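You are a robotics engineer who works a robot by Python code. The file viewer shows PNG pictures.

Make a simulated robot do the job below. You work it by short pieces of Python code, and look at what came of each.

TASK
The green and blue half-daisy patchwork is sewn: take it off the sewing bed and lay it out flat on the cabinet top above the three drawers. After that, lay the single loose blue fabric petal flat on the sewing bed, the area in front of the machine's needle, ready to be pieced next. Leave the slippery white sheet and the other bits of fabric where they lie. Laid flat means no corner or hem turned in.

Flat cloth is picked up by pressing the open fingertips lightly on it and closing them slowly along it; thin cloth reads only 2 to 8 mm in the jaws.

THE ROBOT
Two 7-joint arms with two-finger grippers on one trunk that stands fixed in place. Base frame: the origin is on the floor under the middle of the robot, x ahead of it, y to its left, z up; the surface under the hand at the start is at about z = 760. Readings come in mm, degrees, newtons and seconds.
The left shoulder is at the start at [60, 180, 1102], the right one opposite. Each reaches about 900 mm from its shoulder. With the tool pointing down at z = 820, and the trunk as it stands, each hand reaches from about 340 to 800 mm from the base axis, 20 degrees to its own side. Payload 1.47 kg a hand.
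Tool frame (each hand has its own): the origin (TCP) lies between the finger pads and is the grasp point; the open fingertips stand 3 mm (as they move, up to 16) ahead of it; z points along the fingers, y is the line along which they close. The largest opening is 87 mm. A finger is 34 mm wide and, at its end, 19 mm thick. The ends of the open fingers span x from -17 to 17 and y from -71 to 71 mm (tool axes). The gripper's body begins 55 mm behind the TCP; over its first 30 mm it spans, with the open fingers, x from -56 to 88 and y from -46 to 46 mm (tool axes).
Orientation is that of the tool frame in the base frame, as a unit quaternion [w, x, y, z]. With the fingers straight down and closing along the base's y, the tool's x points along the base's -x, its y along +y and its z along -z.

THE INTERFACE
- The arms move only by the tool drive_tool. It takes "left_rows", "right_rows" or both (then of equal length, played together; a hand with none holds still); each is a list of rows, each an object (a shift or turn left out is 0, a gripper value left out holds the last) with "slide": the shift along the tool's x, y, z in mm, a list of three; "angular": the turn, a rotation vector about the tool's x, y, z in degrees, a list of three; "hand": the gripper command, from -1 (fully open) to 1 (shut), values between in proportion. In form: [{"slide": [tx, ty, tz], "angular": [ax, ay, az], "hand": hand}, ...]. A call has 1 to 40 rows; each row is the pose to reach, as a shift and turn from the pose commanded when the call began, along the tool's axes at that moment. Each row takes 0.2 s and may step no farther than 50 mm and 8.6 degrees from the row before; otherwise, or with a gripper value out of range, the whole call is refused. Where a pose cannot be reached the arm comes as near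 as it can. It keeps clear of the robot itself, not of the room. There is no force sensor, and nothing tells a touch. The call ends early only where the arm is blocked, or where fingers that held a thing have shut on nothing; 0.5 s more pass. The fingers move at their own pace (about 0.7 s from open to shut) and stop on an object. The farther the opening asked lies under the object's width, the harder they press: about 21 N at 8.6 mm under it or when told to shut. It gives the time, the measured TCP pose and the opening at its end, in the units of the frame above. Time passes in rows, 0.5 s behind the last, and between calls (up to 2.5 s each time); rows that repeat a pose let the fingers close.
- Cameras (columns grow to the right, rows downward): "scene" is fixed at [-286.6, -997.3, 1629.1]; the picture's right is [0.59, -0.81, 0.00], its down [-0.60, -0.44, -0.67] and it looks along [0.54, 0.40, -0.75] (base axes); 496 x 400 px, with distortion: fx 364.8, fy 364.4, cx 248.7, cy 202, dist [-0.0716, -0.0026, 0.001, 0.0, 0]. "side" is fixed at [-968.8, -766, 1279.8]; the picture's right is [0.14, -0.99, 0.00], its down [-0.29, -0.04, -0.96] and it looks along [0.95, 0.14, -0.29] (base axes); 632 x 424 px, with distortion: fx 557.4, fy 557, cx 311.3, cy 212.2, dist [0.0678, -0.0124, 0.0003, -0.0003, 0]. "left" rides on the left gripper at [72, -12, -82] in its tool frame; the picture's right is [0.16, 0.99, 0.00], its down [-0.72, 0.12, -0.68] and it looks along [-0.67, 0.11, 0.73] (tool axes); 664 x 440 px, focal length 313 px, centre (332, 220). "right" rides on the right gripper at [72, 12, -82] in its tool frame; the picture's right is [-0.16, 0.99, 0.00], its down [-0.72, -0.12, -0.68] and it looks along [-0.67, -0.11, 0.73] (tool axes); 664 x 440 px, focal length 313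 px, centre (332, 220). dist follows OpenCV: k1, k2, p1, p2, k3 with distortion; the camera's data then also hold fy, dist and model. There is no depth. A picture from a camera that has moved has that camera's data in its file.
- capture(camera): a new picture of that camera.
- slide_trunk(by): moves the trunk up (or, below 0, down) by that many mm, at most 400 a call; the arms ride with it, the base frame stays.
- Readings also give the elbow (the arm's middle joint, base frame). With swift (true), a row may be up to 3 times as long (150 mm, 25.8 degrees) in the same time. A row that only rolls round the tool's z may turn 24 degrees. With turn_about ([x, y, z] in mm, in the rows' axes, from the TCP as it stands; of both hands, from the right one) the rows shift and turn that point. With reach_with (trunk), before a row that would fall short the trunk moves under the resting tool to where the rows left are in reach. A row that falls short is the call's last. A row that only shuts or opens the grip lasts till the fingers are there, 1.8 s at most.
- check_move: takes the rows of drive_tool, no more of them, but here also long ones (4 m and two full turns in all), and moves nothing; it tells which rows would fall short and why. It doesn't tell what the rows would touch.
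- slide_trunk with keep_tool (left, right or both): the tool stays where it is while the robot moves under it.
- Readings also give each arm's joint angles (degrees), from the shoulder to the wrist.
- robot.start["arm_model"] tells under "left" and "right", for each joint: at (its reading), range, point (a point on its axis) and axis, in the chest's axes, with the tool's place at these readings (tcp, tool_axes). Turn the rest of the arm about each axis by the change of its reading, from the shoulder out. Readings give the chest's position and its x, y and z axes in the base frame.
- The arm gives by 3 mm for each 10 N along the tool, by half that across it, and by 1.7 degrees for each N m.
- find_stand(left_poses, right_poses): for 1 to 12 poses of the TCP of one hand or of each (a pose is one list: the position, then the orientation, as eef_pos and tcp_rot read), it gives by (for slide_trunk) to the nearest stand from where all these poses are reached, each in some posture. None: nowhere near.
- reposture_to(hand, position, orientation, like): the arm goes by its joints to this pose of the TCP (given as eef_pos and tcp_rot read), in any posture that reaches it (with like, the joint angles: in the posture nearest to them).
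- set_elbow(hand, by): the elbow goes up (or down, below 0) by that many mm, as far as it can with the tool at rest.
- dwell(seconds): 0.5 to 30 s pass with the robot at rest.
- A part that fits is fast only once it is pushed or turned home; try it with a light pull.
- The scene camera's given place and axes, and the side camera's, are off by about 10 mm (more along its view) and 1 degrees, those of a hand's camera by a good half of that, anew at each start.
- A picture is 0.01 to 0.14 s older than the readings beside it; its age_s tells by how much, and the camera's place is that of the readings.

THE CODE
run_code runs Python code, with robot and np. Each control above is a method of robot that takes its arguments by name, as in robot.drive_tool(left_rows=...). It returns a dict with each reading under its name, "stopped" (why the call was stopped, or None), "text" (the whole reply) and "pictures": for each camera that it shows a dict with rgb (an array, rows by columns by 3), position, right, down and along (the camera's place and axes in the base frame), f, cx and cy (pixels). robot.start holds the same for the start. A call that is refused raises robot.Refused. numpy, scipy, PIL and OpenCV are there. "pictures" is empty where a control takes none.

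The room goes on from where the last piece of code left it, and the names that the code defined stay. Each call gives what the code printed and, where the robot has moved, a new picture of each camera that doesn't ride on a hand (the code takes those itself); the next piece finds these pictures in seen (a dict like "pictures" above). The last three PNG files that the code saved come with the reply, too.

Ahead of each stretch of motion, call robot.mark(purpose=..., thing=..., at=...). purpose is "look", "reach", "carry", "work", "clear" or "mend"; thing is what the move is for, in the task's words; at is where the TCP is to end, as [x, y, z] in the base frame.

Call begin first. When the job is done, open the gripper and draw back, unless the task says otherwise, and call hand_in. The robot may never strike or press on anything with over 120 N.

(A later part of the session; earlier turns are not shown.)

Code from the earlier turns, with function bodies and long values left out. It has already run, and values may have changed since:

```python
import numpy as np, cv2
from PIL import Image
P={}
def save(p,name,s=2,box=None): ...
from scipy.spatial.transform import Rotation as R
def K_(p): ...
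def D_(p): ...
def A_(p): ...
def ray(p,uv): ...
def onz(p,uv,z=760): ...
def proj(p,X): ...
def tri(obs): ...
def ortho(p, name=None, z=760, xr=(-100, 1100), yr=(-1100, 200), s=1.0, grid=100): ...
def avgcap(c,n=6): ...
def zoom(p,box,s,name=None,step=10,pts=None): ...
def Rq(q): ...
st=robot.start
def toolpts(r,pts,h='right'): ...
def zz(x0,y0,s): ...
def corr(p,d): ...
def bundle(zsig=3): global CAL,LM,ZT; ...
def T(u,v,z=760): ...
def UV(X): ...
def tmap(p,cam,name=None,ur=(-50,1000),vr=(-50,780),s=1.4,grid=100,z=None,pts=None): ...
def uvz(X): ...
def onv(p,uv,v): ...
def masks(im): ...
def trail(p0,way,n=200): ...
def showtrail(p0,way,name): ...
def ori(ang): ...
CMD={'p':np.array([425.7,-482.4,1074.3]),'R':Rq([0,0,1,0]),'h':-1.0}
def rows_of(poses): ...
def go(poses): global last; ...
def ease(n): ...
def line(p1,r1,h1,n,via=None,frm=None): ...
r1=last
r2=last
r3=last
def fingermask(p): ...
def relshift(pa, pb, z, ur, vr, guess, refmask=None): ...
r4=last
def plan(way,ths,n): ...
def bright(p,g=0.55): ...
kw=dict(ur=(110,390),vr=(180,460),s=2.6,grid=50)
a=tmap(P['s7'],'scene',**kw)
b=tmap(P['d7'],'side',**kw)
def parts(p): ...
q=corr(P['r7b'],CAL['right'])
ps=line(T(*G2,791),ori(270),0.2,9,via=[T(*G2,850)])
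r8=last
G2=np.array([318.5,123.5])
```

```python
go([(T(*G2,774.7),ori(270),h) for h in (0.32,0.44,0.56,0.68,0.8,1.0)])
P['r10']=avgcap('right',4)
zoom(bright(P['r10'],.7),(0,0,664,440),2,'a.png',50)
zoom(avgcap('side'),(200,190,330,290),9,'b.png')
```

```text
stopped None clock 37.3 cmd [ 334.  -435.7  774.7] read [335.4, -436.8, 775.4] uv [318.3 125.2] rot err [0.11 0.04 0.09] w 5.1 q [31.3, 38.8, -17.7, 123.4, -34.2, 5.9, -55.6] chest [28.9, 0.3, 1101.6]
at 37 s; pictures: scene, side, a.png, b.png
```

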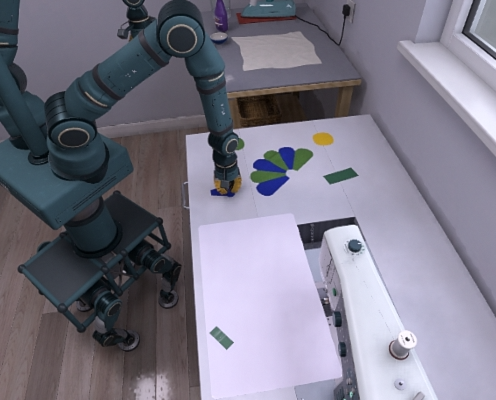

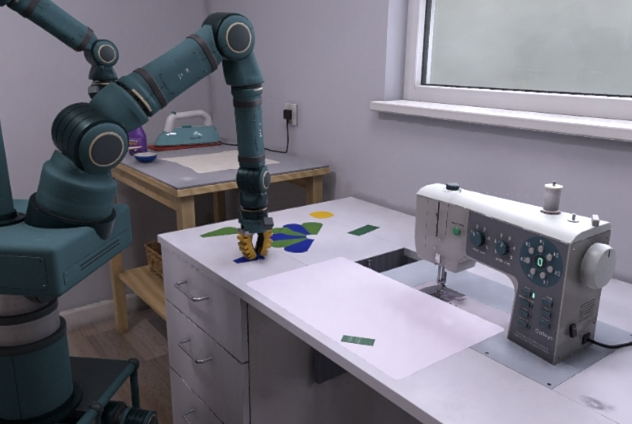

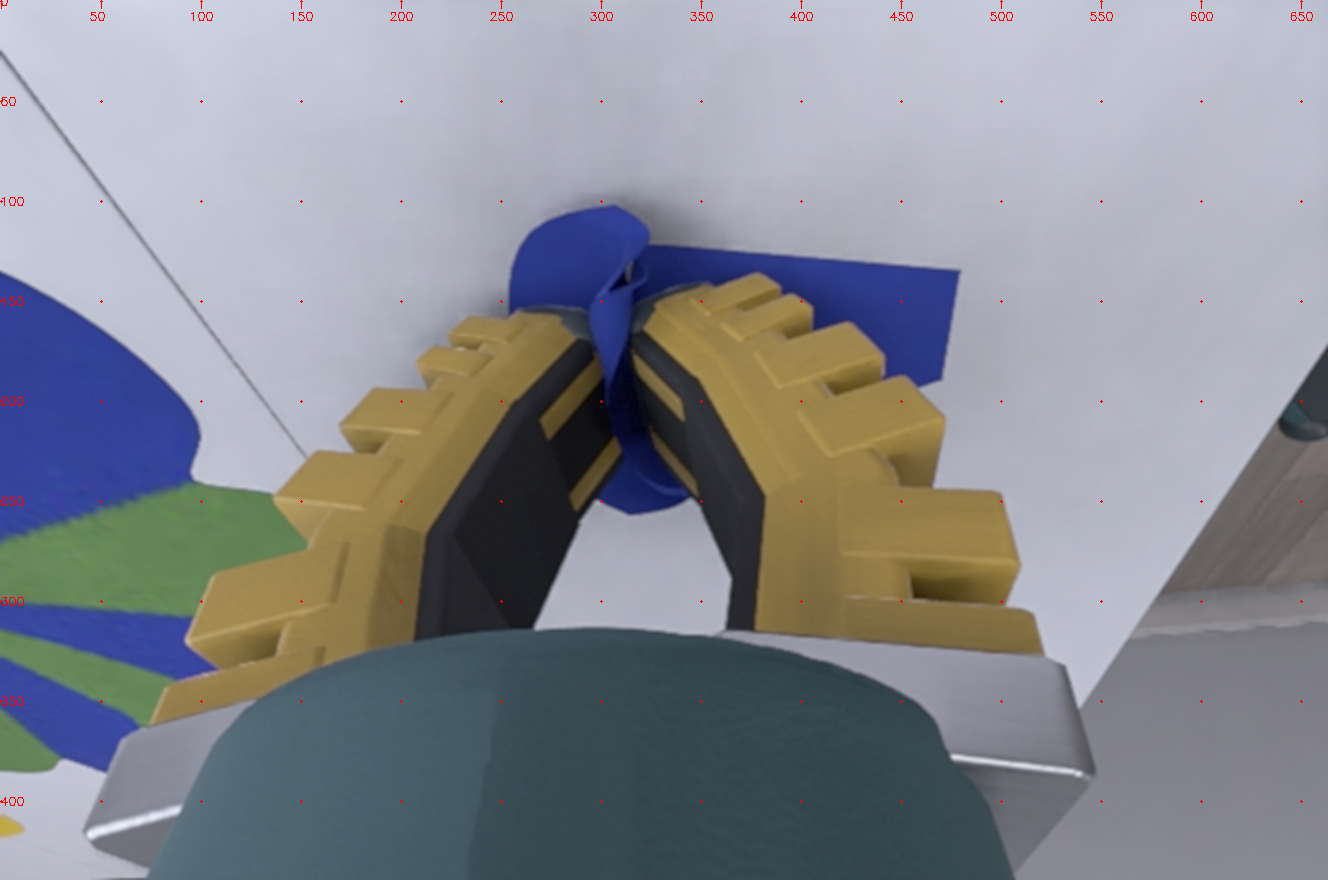

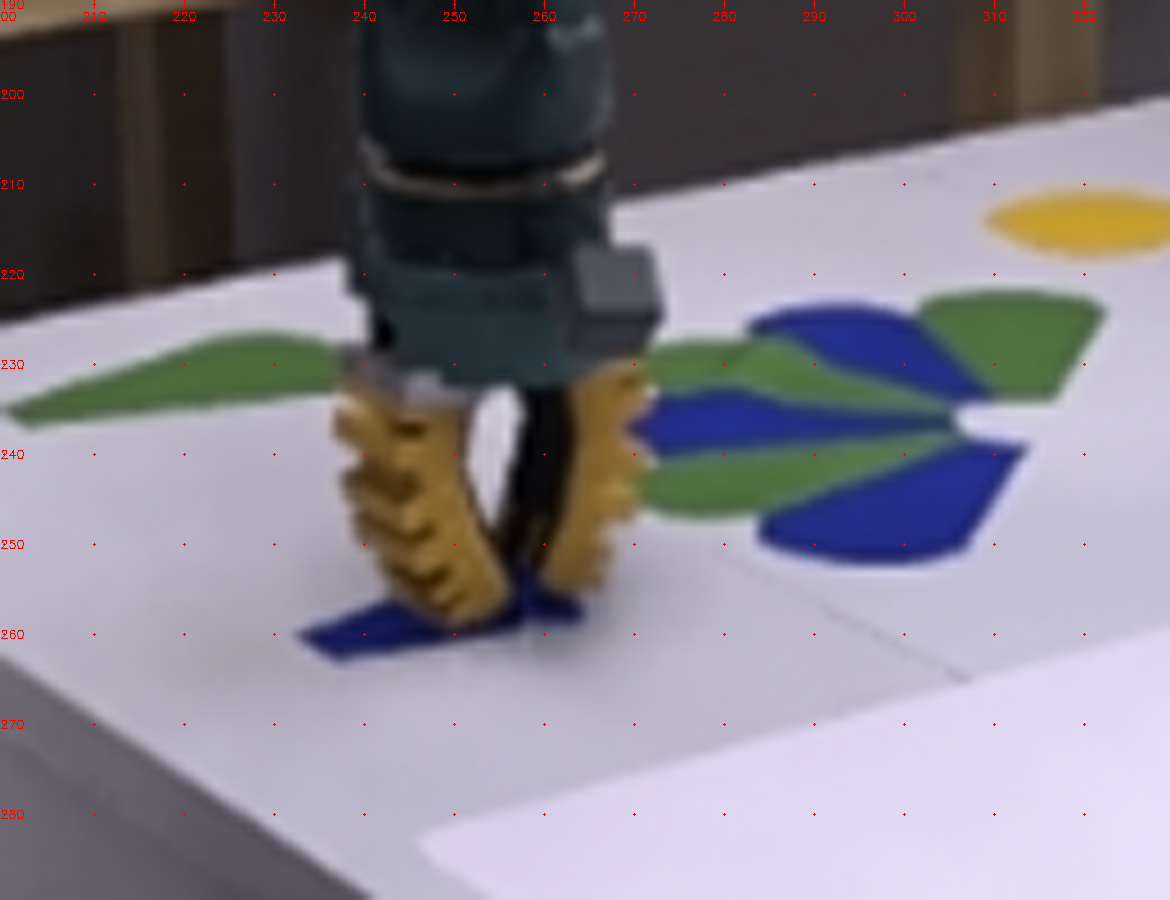

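```python
E2=np.array([755,220.])
robot.mark(purpose='carry',thing='single loose blue fabric petal',at=[float(x) for x in T(*E2,776)])
ps=line(T(680,208,850),ori(186),1,20,via=[T(*G2,870),T(330,125,880),T(560,190,870)])
pp=np.array([CMD['p']]+[p[0] for p in ps]);print(np.linalg.norm(np.diff(pp,axis=0),axis=1).max())
go(ps)
P['r11']=avgcap('right',4)
zoom(bright(P['r11'],.7),(0,0,664,440),2,'a.png',50)
zoom(avgcap('side'),(310,190,470,330),8,'b.png')
zoom(avgcap('scene'),(210,200,360,340),8,'c.png')
```

```text
41.23942319536814
stopped stopped in row 16 (right hand): the held thing left the tool; the commanded pose is now the measured one clock 40.8 cmd [ 140.2 -752.4  850. ] read [182.8, -690.9, 856.5] uv [606.3 195.2] rot err [ -0.43   0.15 -11.22] w 0.2 q [67.6, 31.5, -11.8, 94.9, 3.1, 35.0, -51.5] chest [28.6, -0.2, 1101.6]
clock: 40.8
left_eef_pos: [464.8, -7.5, 1063.5]
left_tcp_rot: [-0.001, 0.0, 1.0, 0.0]
left_grip_width: 86.6
left_joint angles: [-35.1, 28.9, -7.1, 108.2, -17.5, 54.2, 40.2]
left_elbow: [233.1, 174.9, 1423.9]
right_eef_pos: [182.8, -690.9, 856.5]
right_tcp_rot: [0.0, 0.237, 0.972, 0.004]
right_grip_width: 0.2
right_joint angles: [67.6, 31.5, -11.8, 94.9, 3.1, 35.0, -51.5]
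right_elbow: [137.0, -475.8, 1304.2]
right joints allow a turn about the tool's z of: [270.0, -160.0]
trunk travel left (down, up): [-101.0, 129.0]
chest position: [28.6, -0.2, 1101.6]
chest axes: [[1.0, 0.0001, 0.0003], [-0.0001, 1.0, 0.0005], [-0.0003, -0.0005, 1.0]]
stopped in row 16 (right hand): the held thing left the tool; the commanded pose is now the measured one
at 41 s; pictures: scene, side, a.png, b.png, c.png
```

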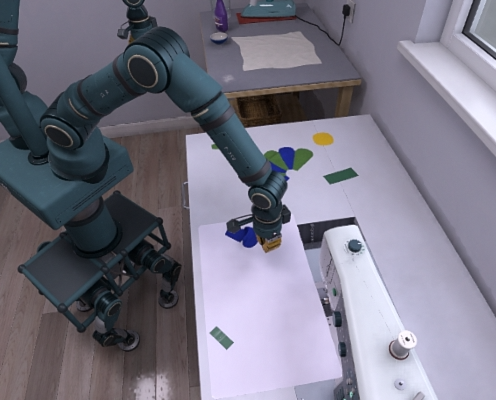

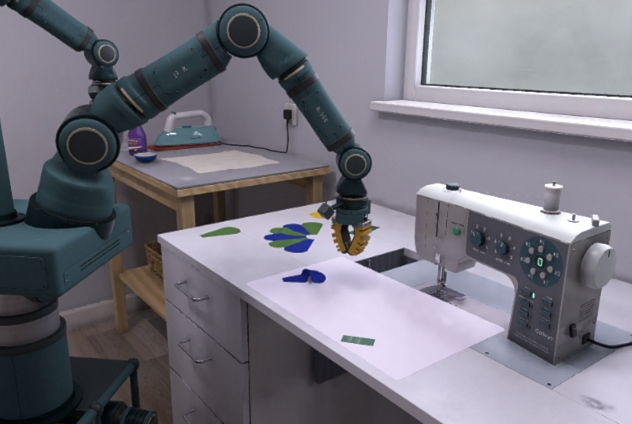

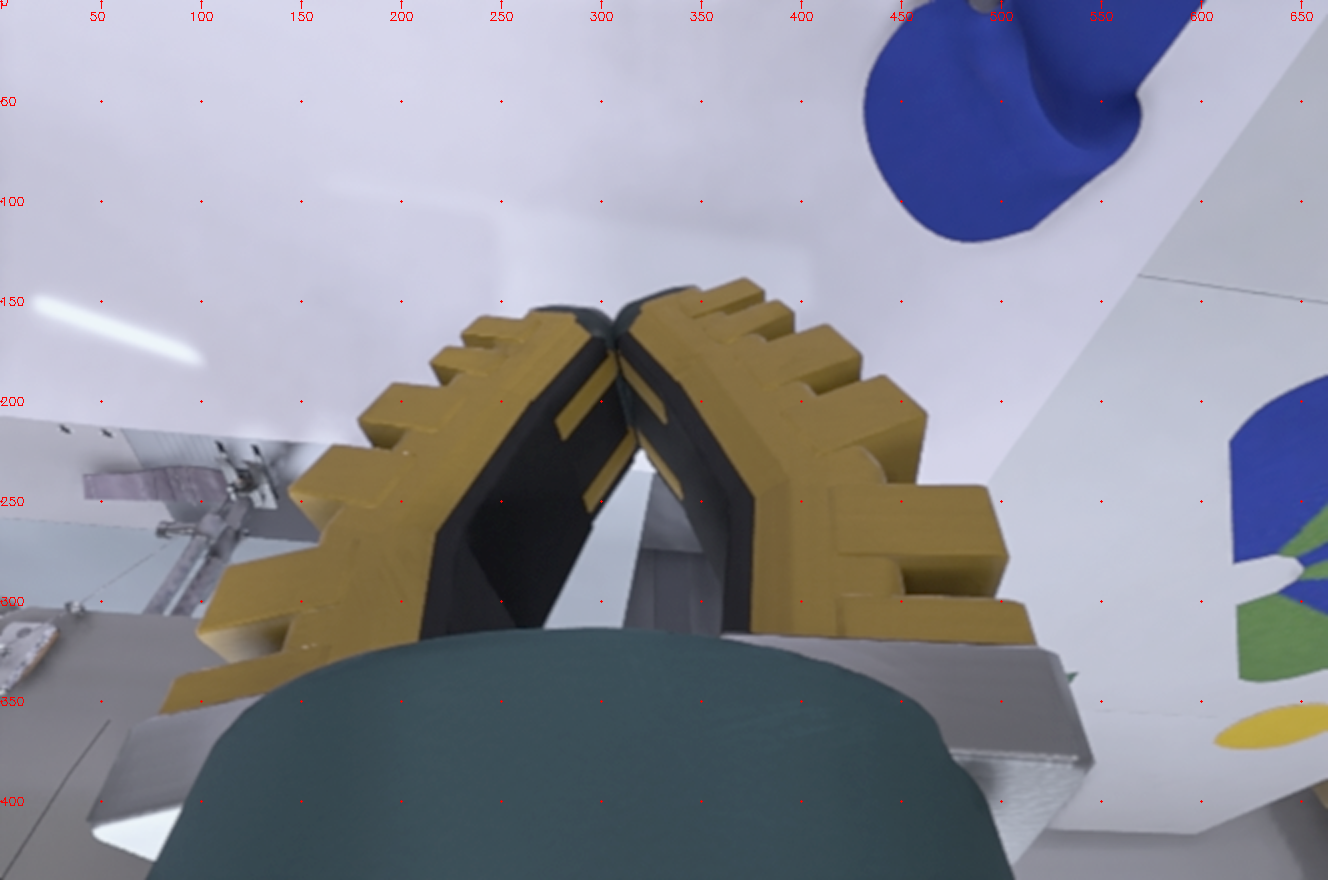

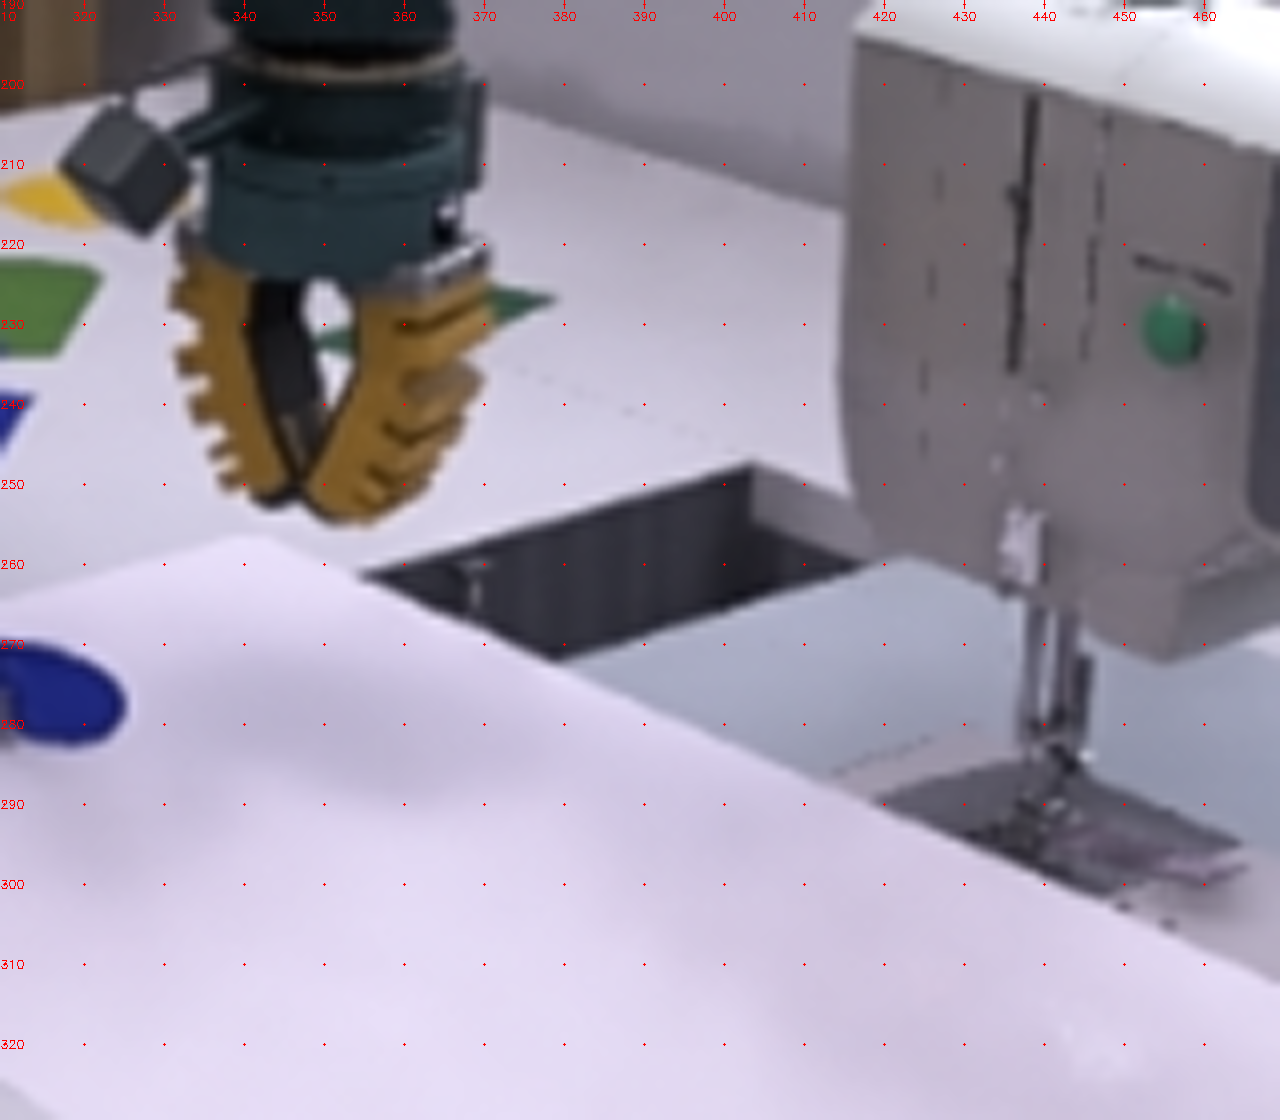

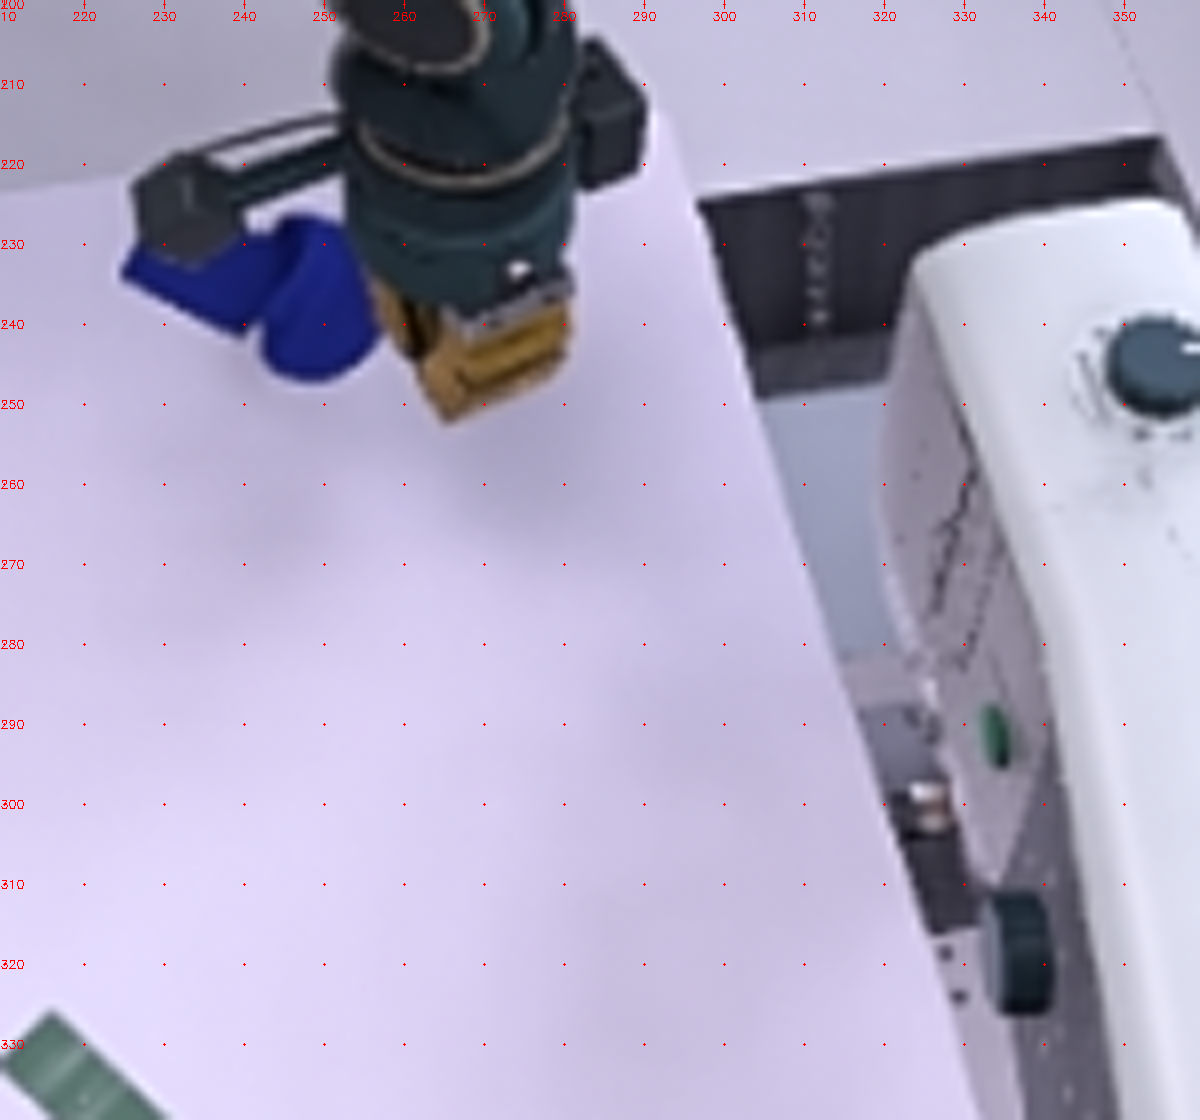

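```python
r11=last
CMD['p']=np.array(r11['right_eef_pos']);CMD['R']=Rq(r11['right_tcp_rot']);CMD['h']=1
P['r11b']=avgcap('right');P['s11']=avgcap('scene');P['d11']=avgcap('side')
kw=dict(ur=(430,610),vr=(50,230),s=4,grid=20)
Image.fromarray(np.hstack([tmap(bright(P['s11'],.7),'scene',**kw),tmap(bright(P['r11b'],.7),'right',**kw)])).save('a.png')
zoom(bright(P['d11'],.7),(270,255,340,300),18,'b.png')
Image.fromarray(np.hstack([zoom(bright(P[k],.6),(410,0,630,140),3,None,20) for k in ('r11','r11b')])).save('c.png')
AM=robot.start['arm_model']['right']
def fk(r):
    q=np.array(r['right_joint angles'])-AM['at'];p=np.array(AM['tcp']);Rt=np.array(AM['tool_axes']).T
    for i in range(6,-1,-1):
        Ri=R.from_rotvec(np.radians(q[i])*np.array(AM['axis'][i])/np.linalg.norm(AM['axis'][i]));c=np.array(AM['point'][i]);p=Ri.apply(p-c)+c;Rt=Ri.as_matrix()@Rt
    return p+np.array(r['chest position']),Rt
for r in (st,r1,r2,r3,r4,r8,r11): print(fk(r)[0].round(1),r['right_eef_pos'],np.degrees(fk(r)[1][:2,2]).round(2))
```

```text
[ 425.2 -481.5 1074.4] [426.4, -483.1, 1074.3] [0.01 0.05]
[ 185.4 -685.5  897.8] [187.1, -686.0, 897.7] [-0.13 -0.01]
[ 163.6 -736.3  791. ] [163.7, -736.9, 792.0] [-0.03  0.12]
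[ 161.9 -734.9  776.3] [164.0, -736.3, 777.3] [-0.04  0.23]
[ 161.5 -735.   775.4] [162.6, -734.5, 776.1] [ 0.   -0.05]
[ 334.8 -435.8  790.1] [336.4, -436.6, 791.5] [0.02 0.12]
[ 181.6 -690.3  856.2] [182.8, -690.9, 856.5] [0.09 0.43]
at 41 s; pictures: a.png, b.png, c.png
```

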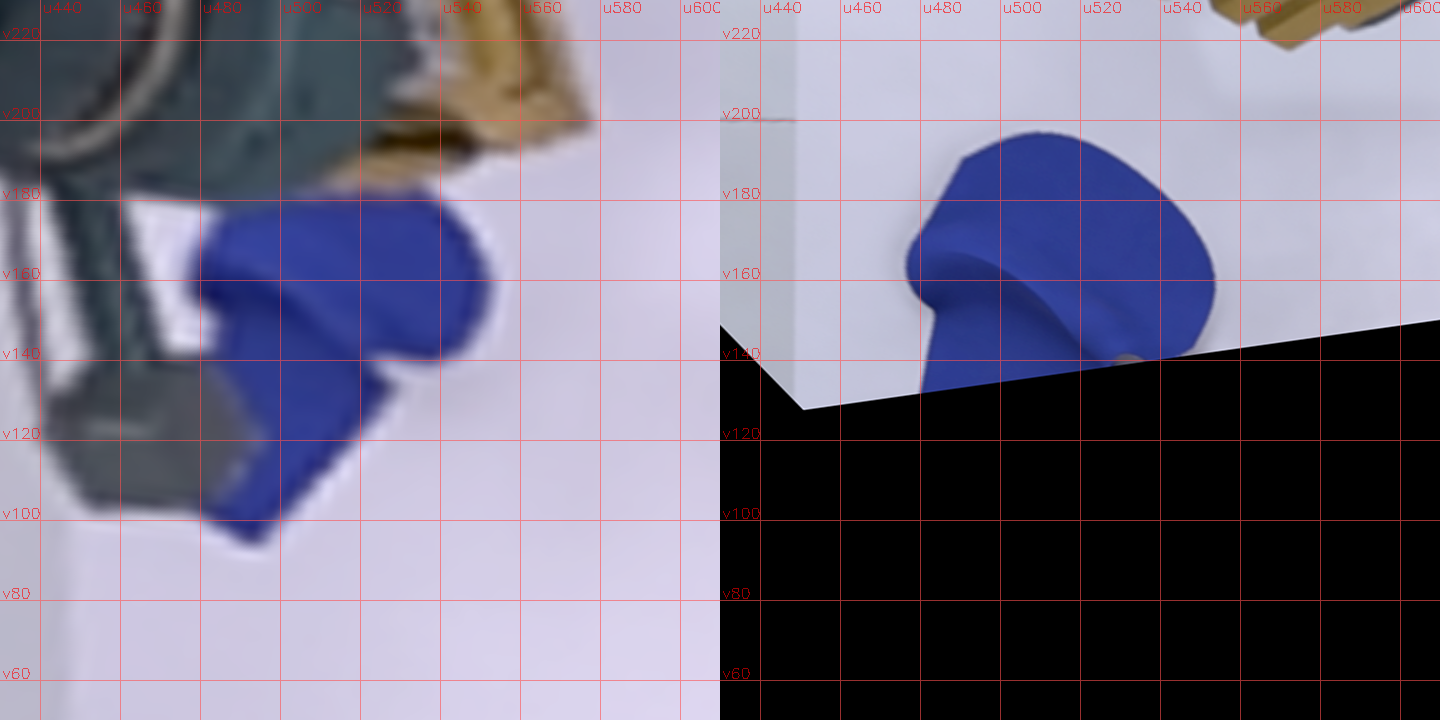

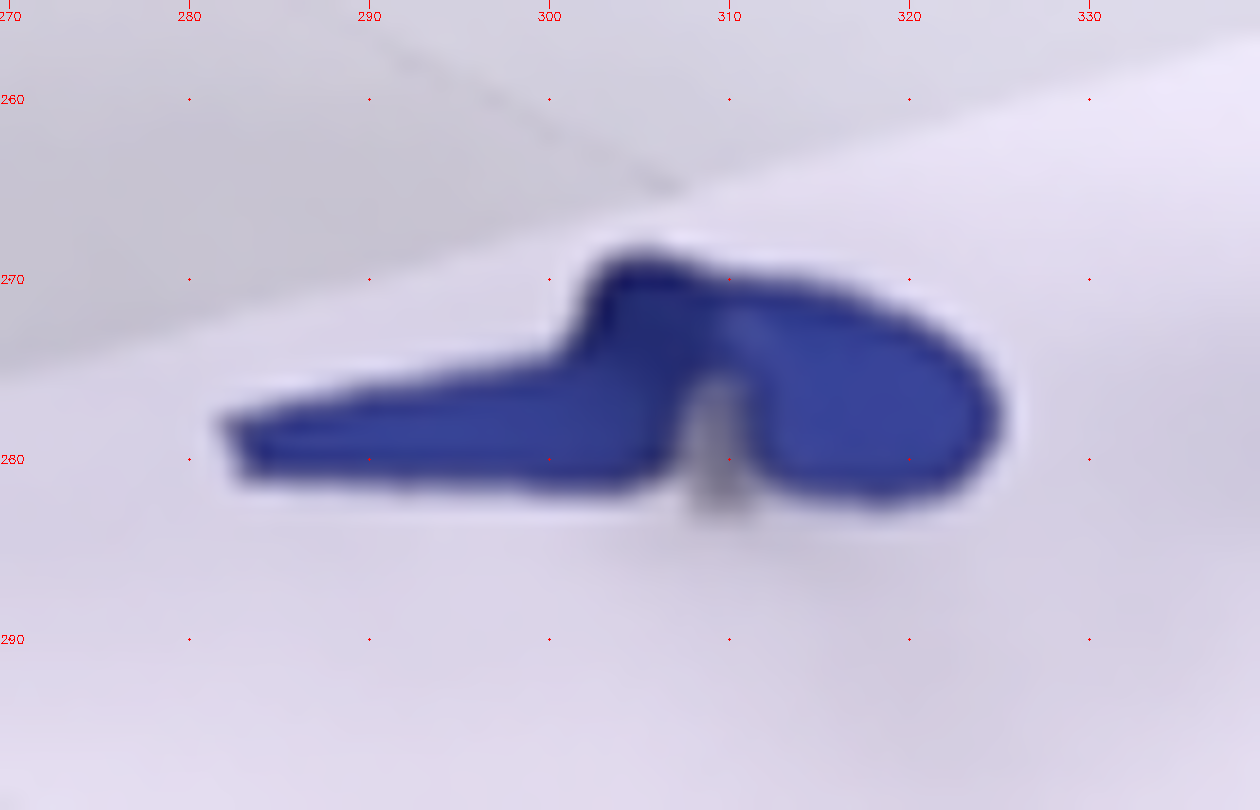

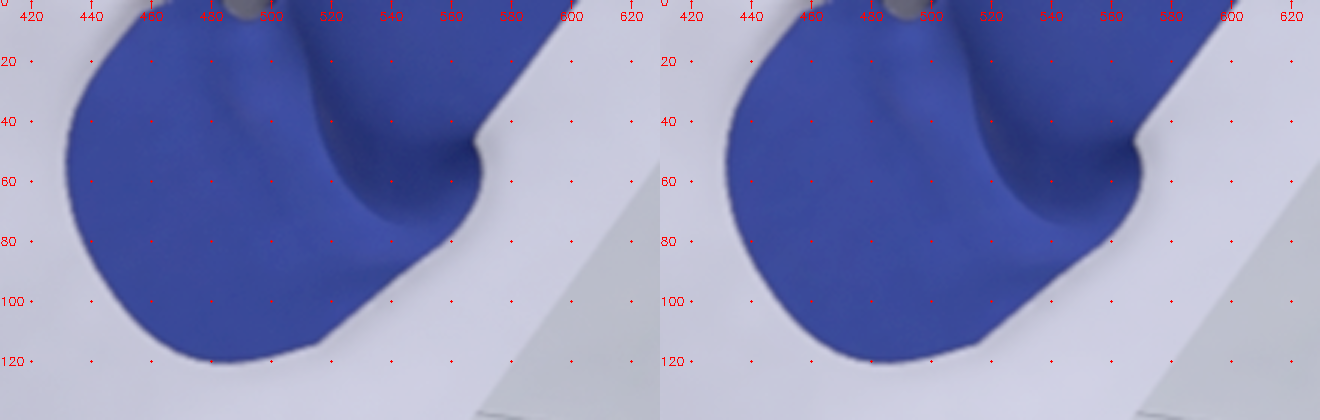

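```python
G3=np.array([509,149.])
robot.mark(purpose='mend',thing='single loose blue fabric petal',at=[float(x) for x in T(*G3,776)])
go(line(T(*G3,808),ori(241),0.42,8,via=[T(*G3,850)]))
P['r12']=avgcap('right');r12=last;P['s12']=avgcap('scene');P['d12']=avgcap('side')
zoom(bright(P['r12'],.6),(0,0,664,440),2,'a.png',50)
kw=dict(ur=(430,610),vr=(50,230),s=4,grid=20,pts=[G3])
Image.fromarray(np.hstack([tmap(bright(P['s12'],.7),'scene',**kw),tmap(bright(P['r12'],.6),'right',**kw)])).save('b.png')
zoom(bright(P['d12'],.7),(270,240,340,300),16,'c.png')
```

```text
stopped None clock 42.7 cmd [ 218.3 -589.2  808. ] read [218.0, -588.6, 807.6] uv [508.8 148.3] rot err [0.11 0.02 0.04] w 23.7 q [64.6, 30.9, -5.9, 113.1, -13.2, 17.8, -73.5] chest [28.9, 0.2, 1101.6]
at 43 s; pictures: scene, side, a.png, b.png, c.png
```

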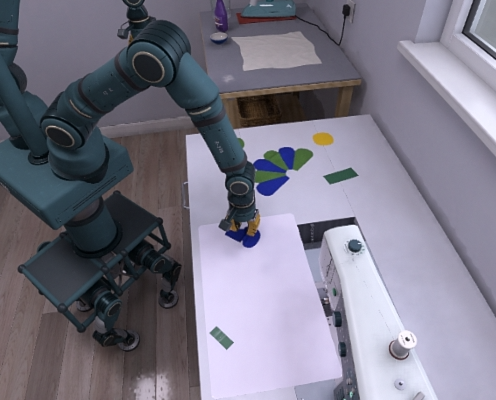

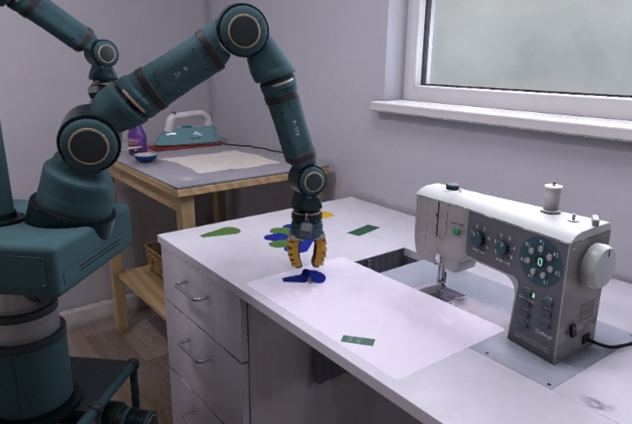

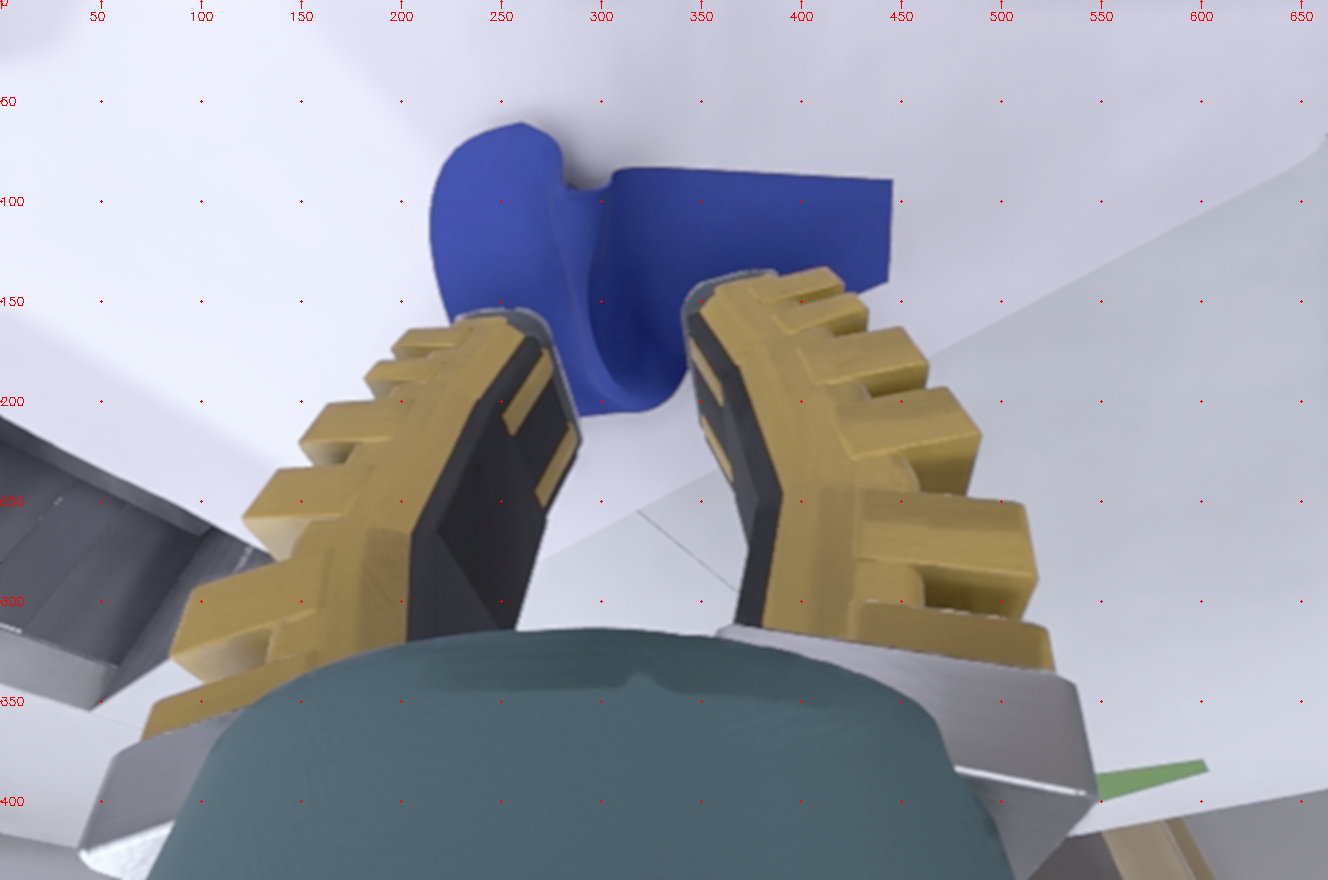

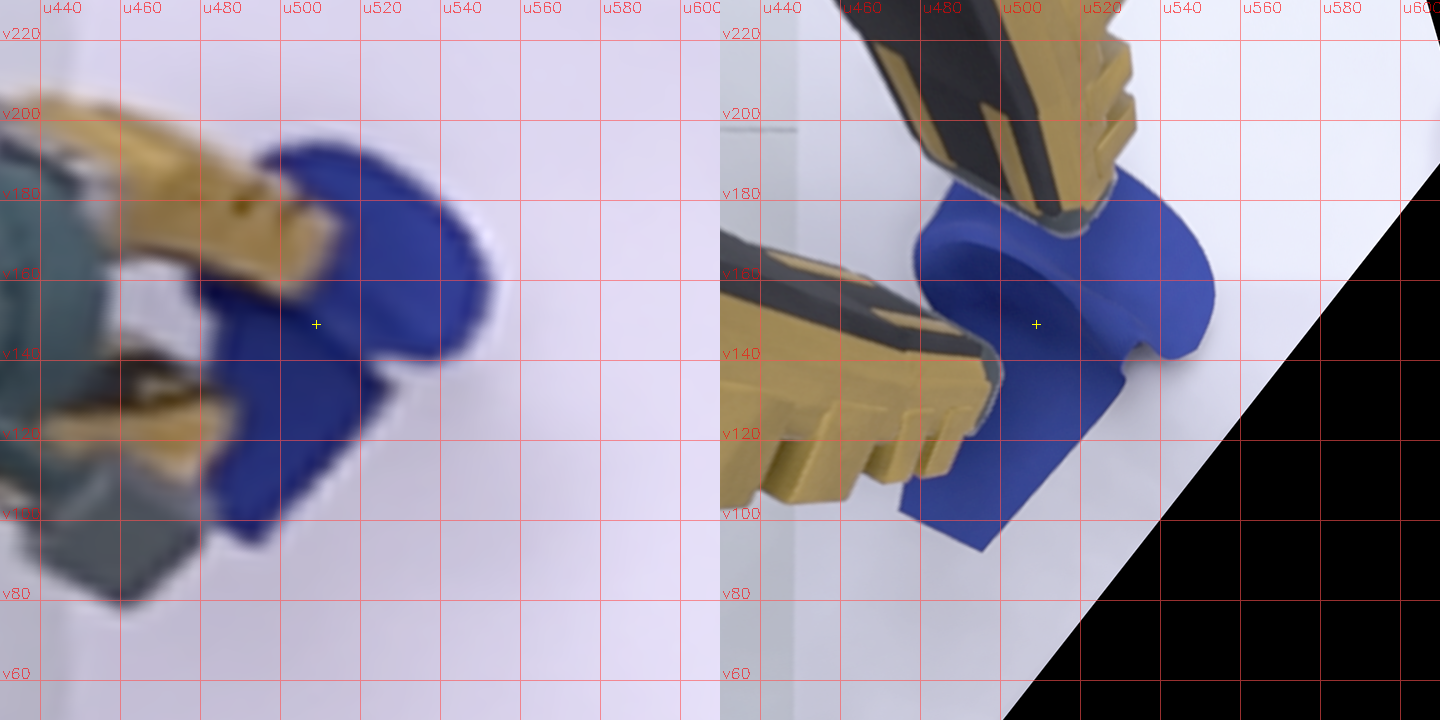

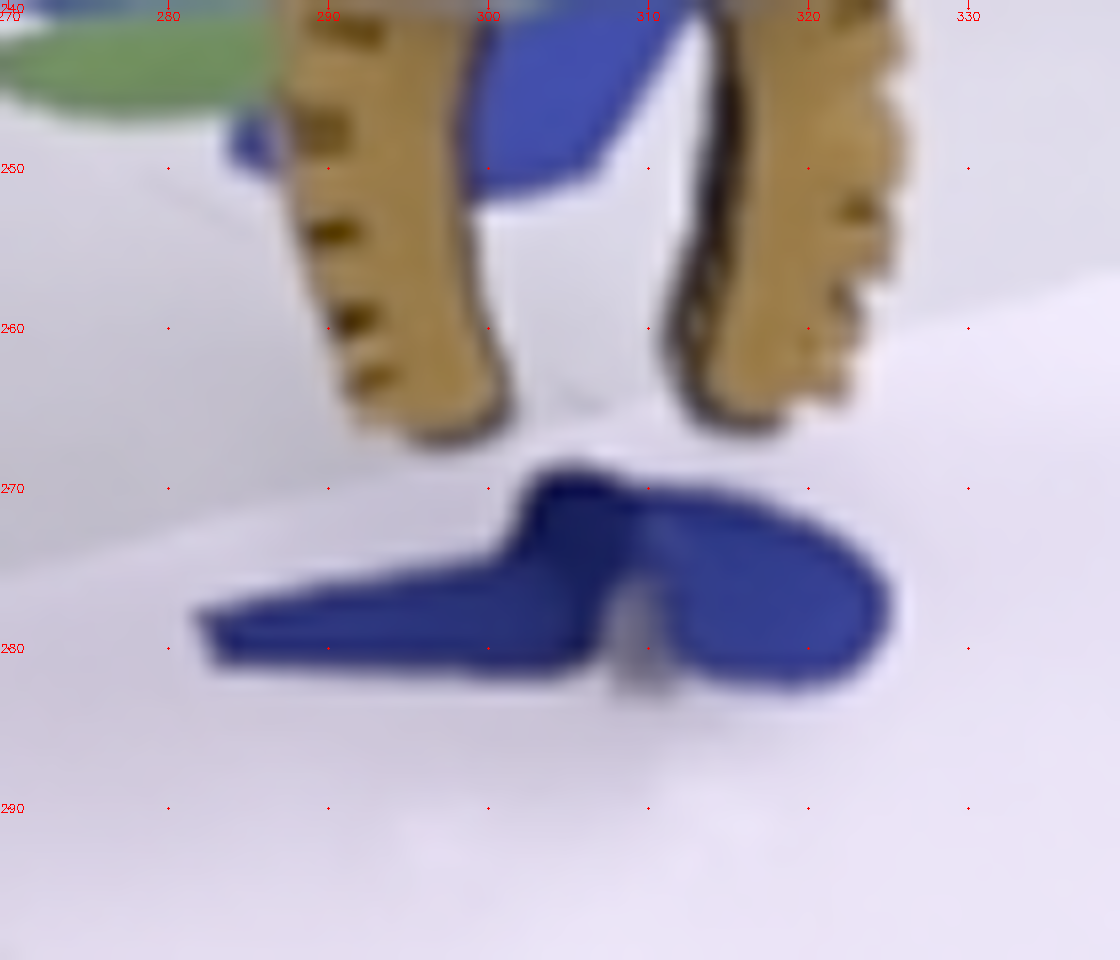

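```python
G3=np.array([513,153.])
ps=line(T(*G3,777),ori(243),0.42,6,via=[T(*G3,800)])
ps+=[(T(*G3,777),ori(243),0.65),(T(*G3,777),ori(243),0.92)]
go(ps)
P['r13']=avgcap('right')
zoom(bright(P['r13'],.6),(0,0,664,440),2,'a.png',50)
zoom(bright(avgcap('side'),.7),(270,240,340,300),16,'c.png')
```

```text
stopped None clock 45.3 cmd [ 218.4 -594.9  777. ] read [219.7, -593.7, 776.7] uv [511.2 153.1] rot err [-0.11 -0.02  0.07] w 5.9 q [65.8, 35.8, -5.3, 109.9, -14.0, 16.0, -74.9] chest [28.9, 0.3, 1101.6]
at 45 s; pictures: scene, side, a.png, c.png
```

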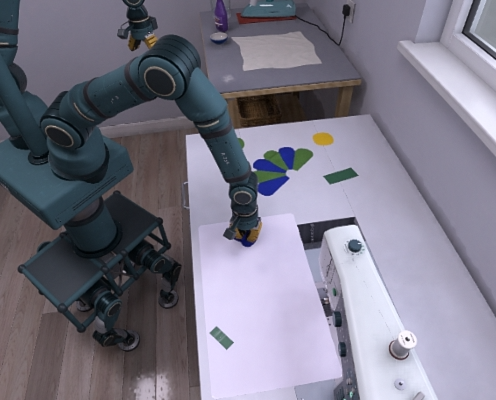

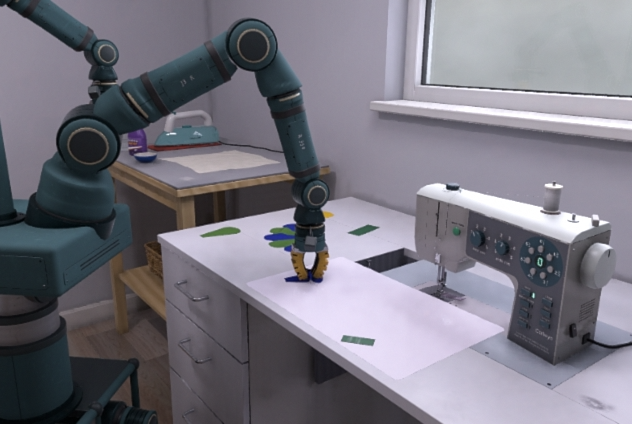

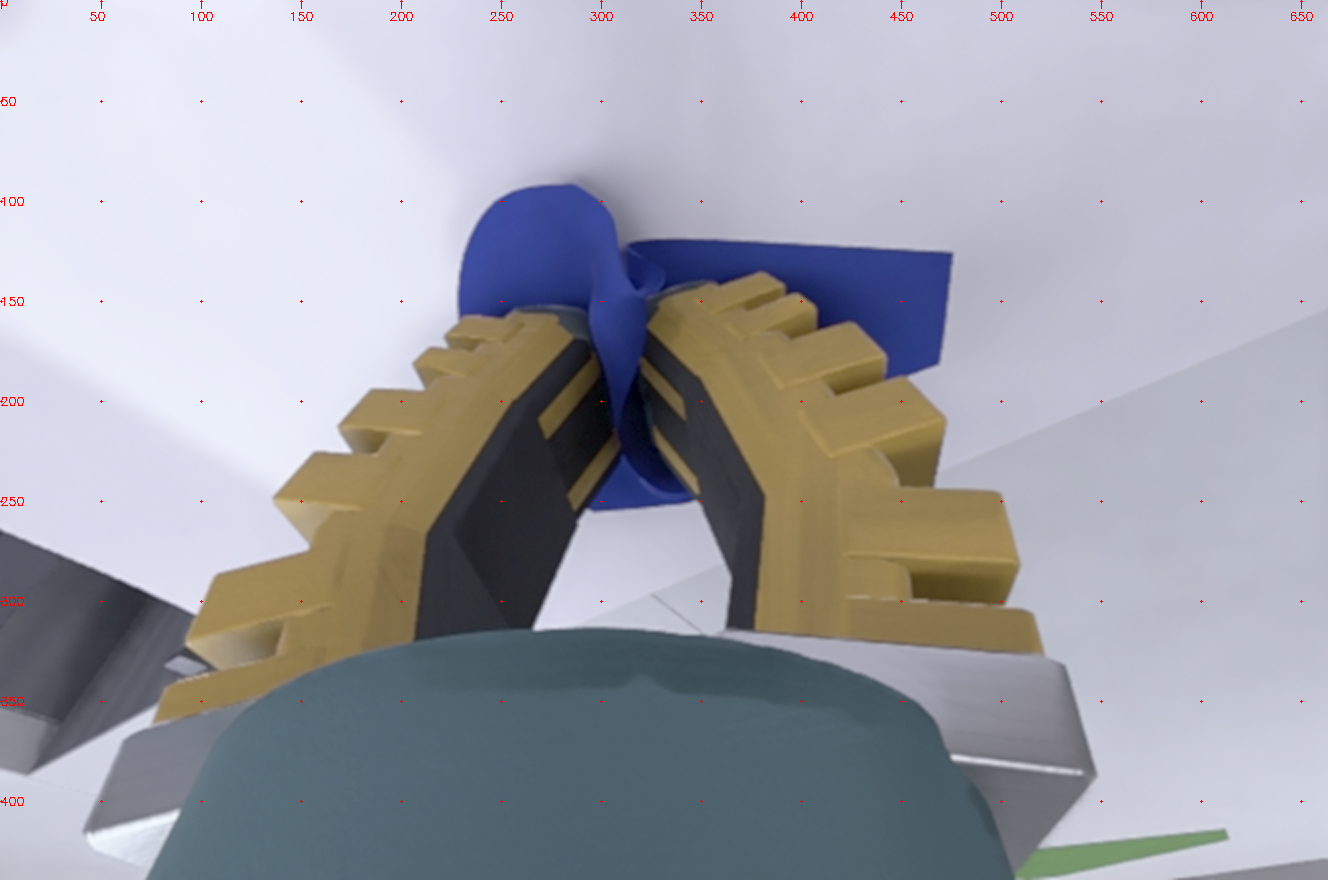

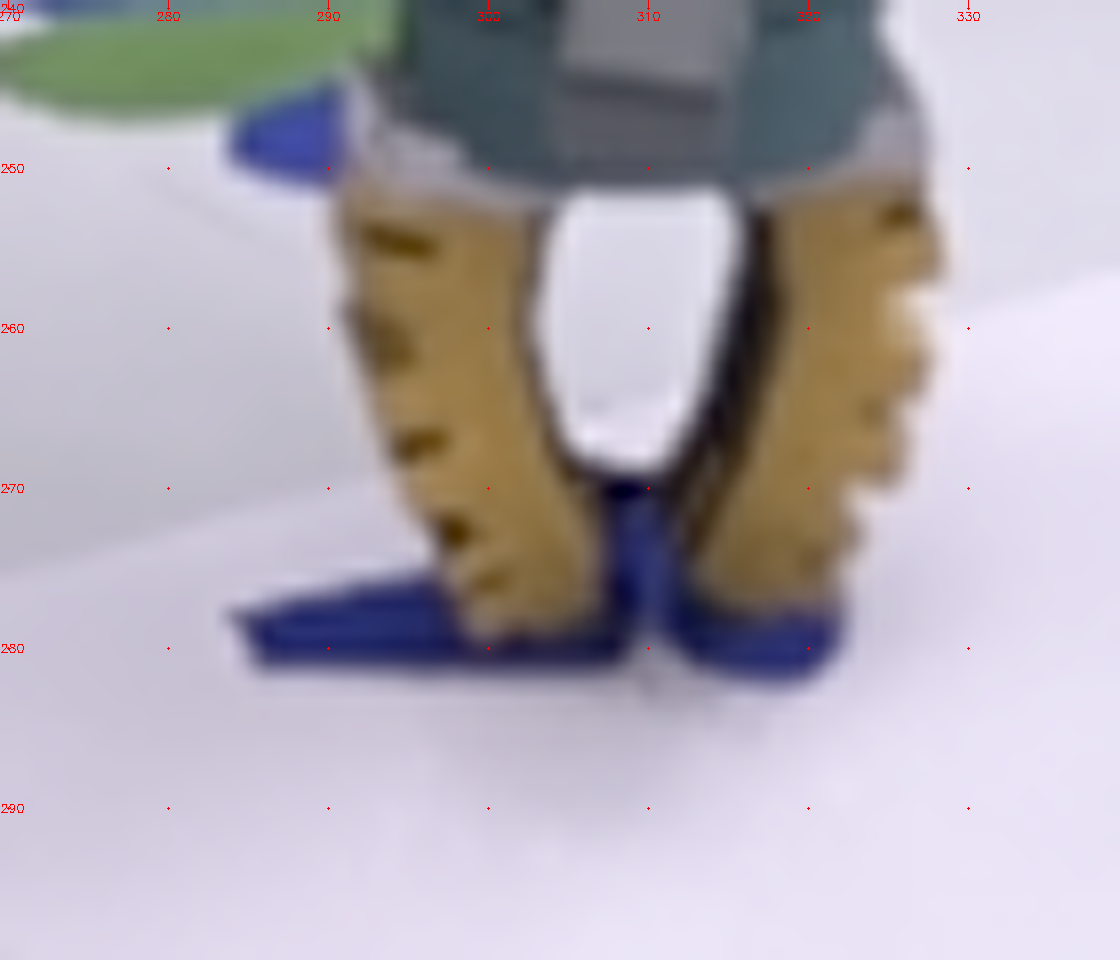

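```python
E2=np.array([750,224.])
robot.mark(purpose='carry',thing='single loose blue fabric petal',at=[float(x) for x in T(*E2,775)])
N=15
ps=[(T(*G3,781),ori(243),0.92)]+[(T(*(G3+(E2-G3)*e),np.interp(i,[0,N-4,N-1],[782.5,782.5,778])),ori(243),0.92) for i,e in enumerate(ease(N))]
print(robot.check_move(right_rows=rows_of(ps))['text'])
go(ps)
P['r14']=avgcap('right')
zoom(bright(P['r14'],.6),(0,0,664,440),2,'a.png',50)
zoom(bright(avgcap('side'),.7),(340,240,470,330),10,'c.png')
```

```text
every row is in reach
stopped None clock 48.8 cmd [ 102.4 -813.4  778. ] read [102.5, -814.5, 777.6] uv [750.7 224.8] rot err [-0.11 -0.02  0.07] w 5.9 q [89.5, 54.0, 7.2, 58.1, -9.5, 48.4, -99.5] chest [28.9, 0.2, 1101.6]
at 49 s; pictures: scene, side, a.png, c.png
```

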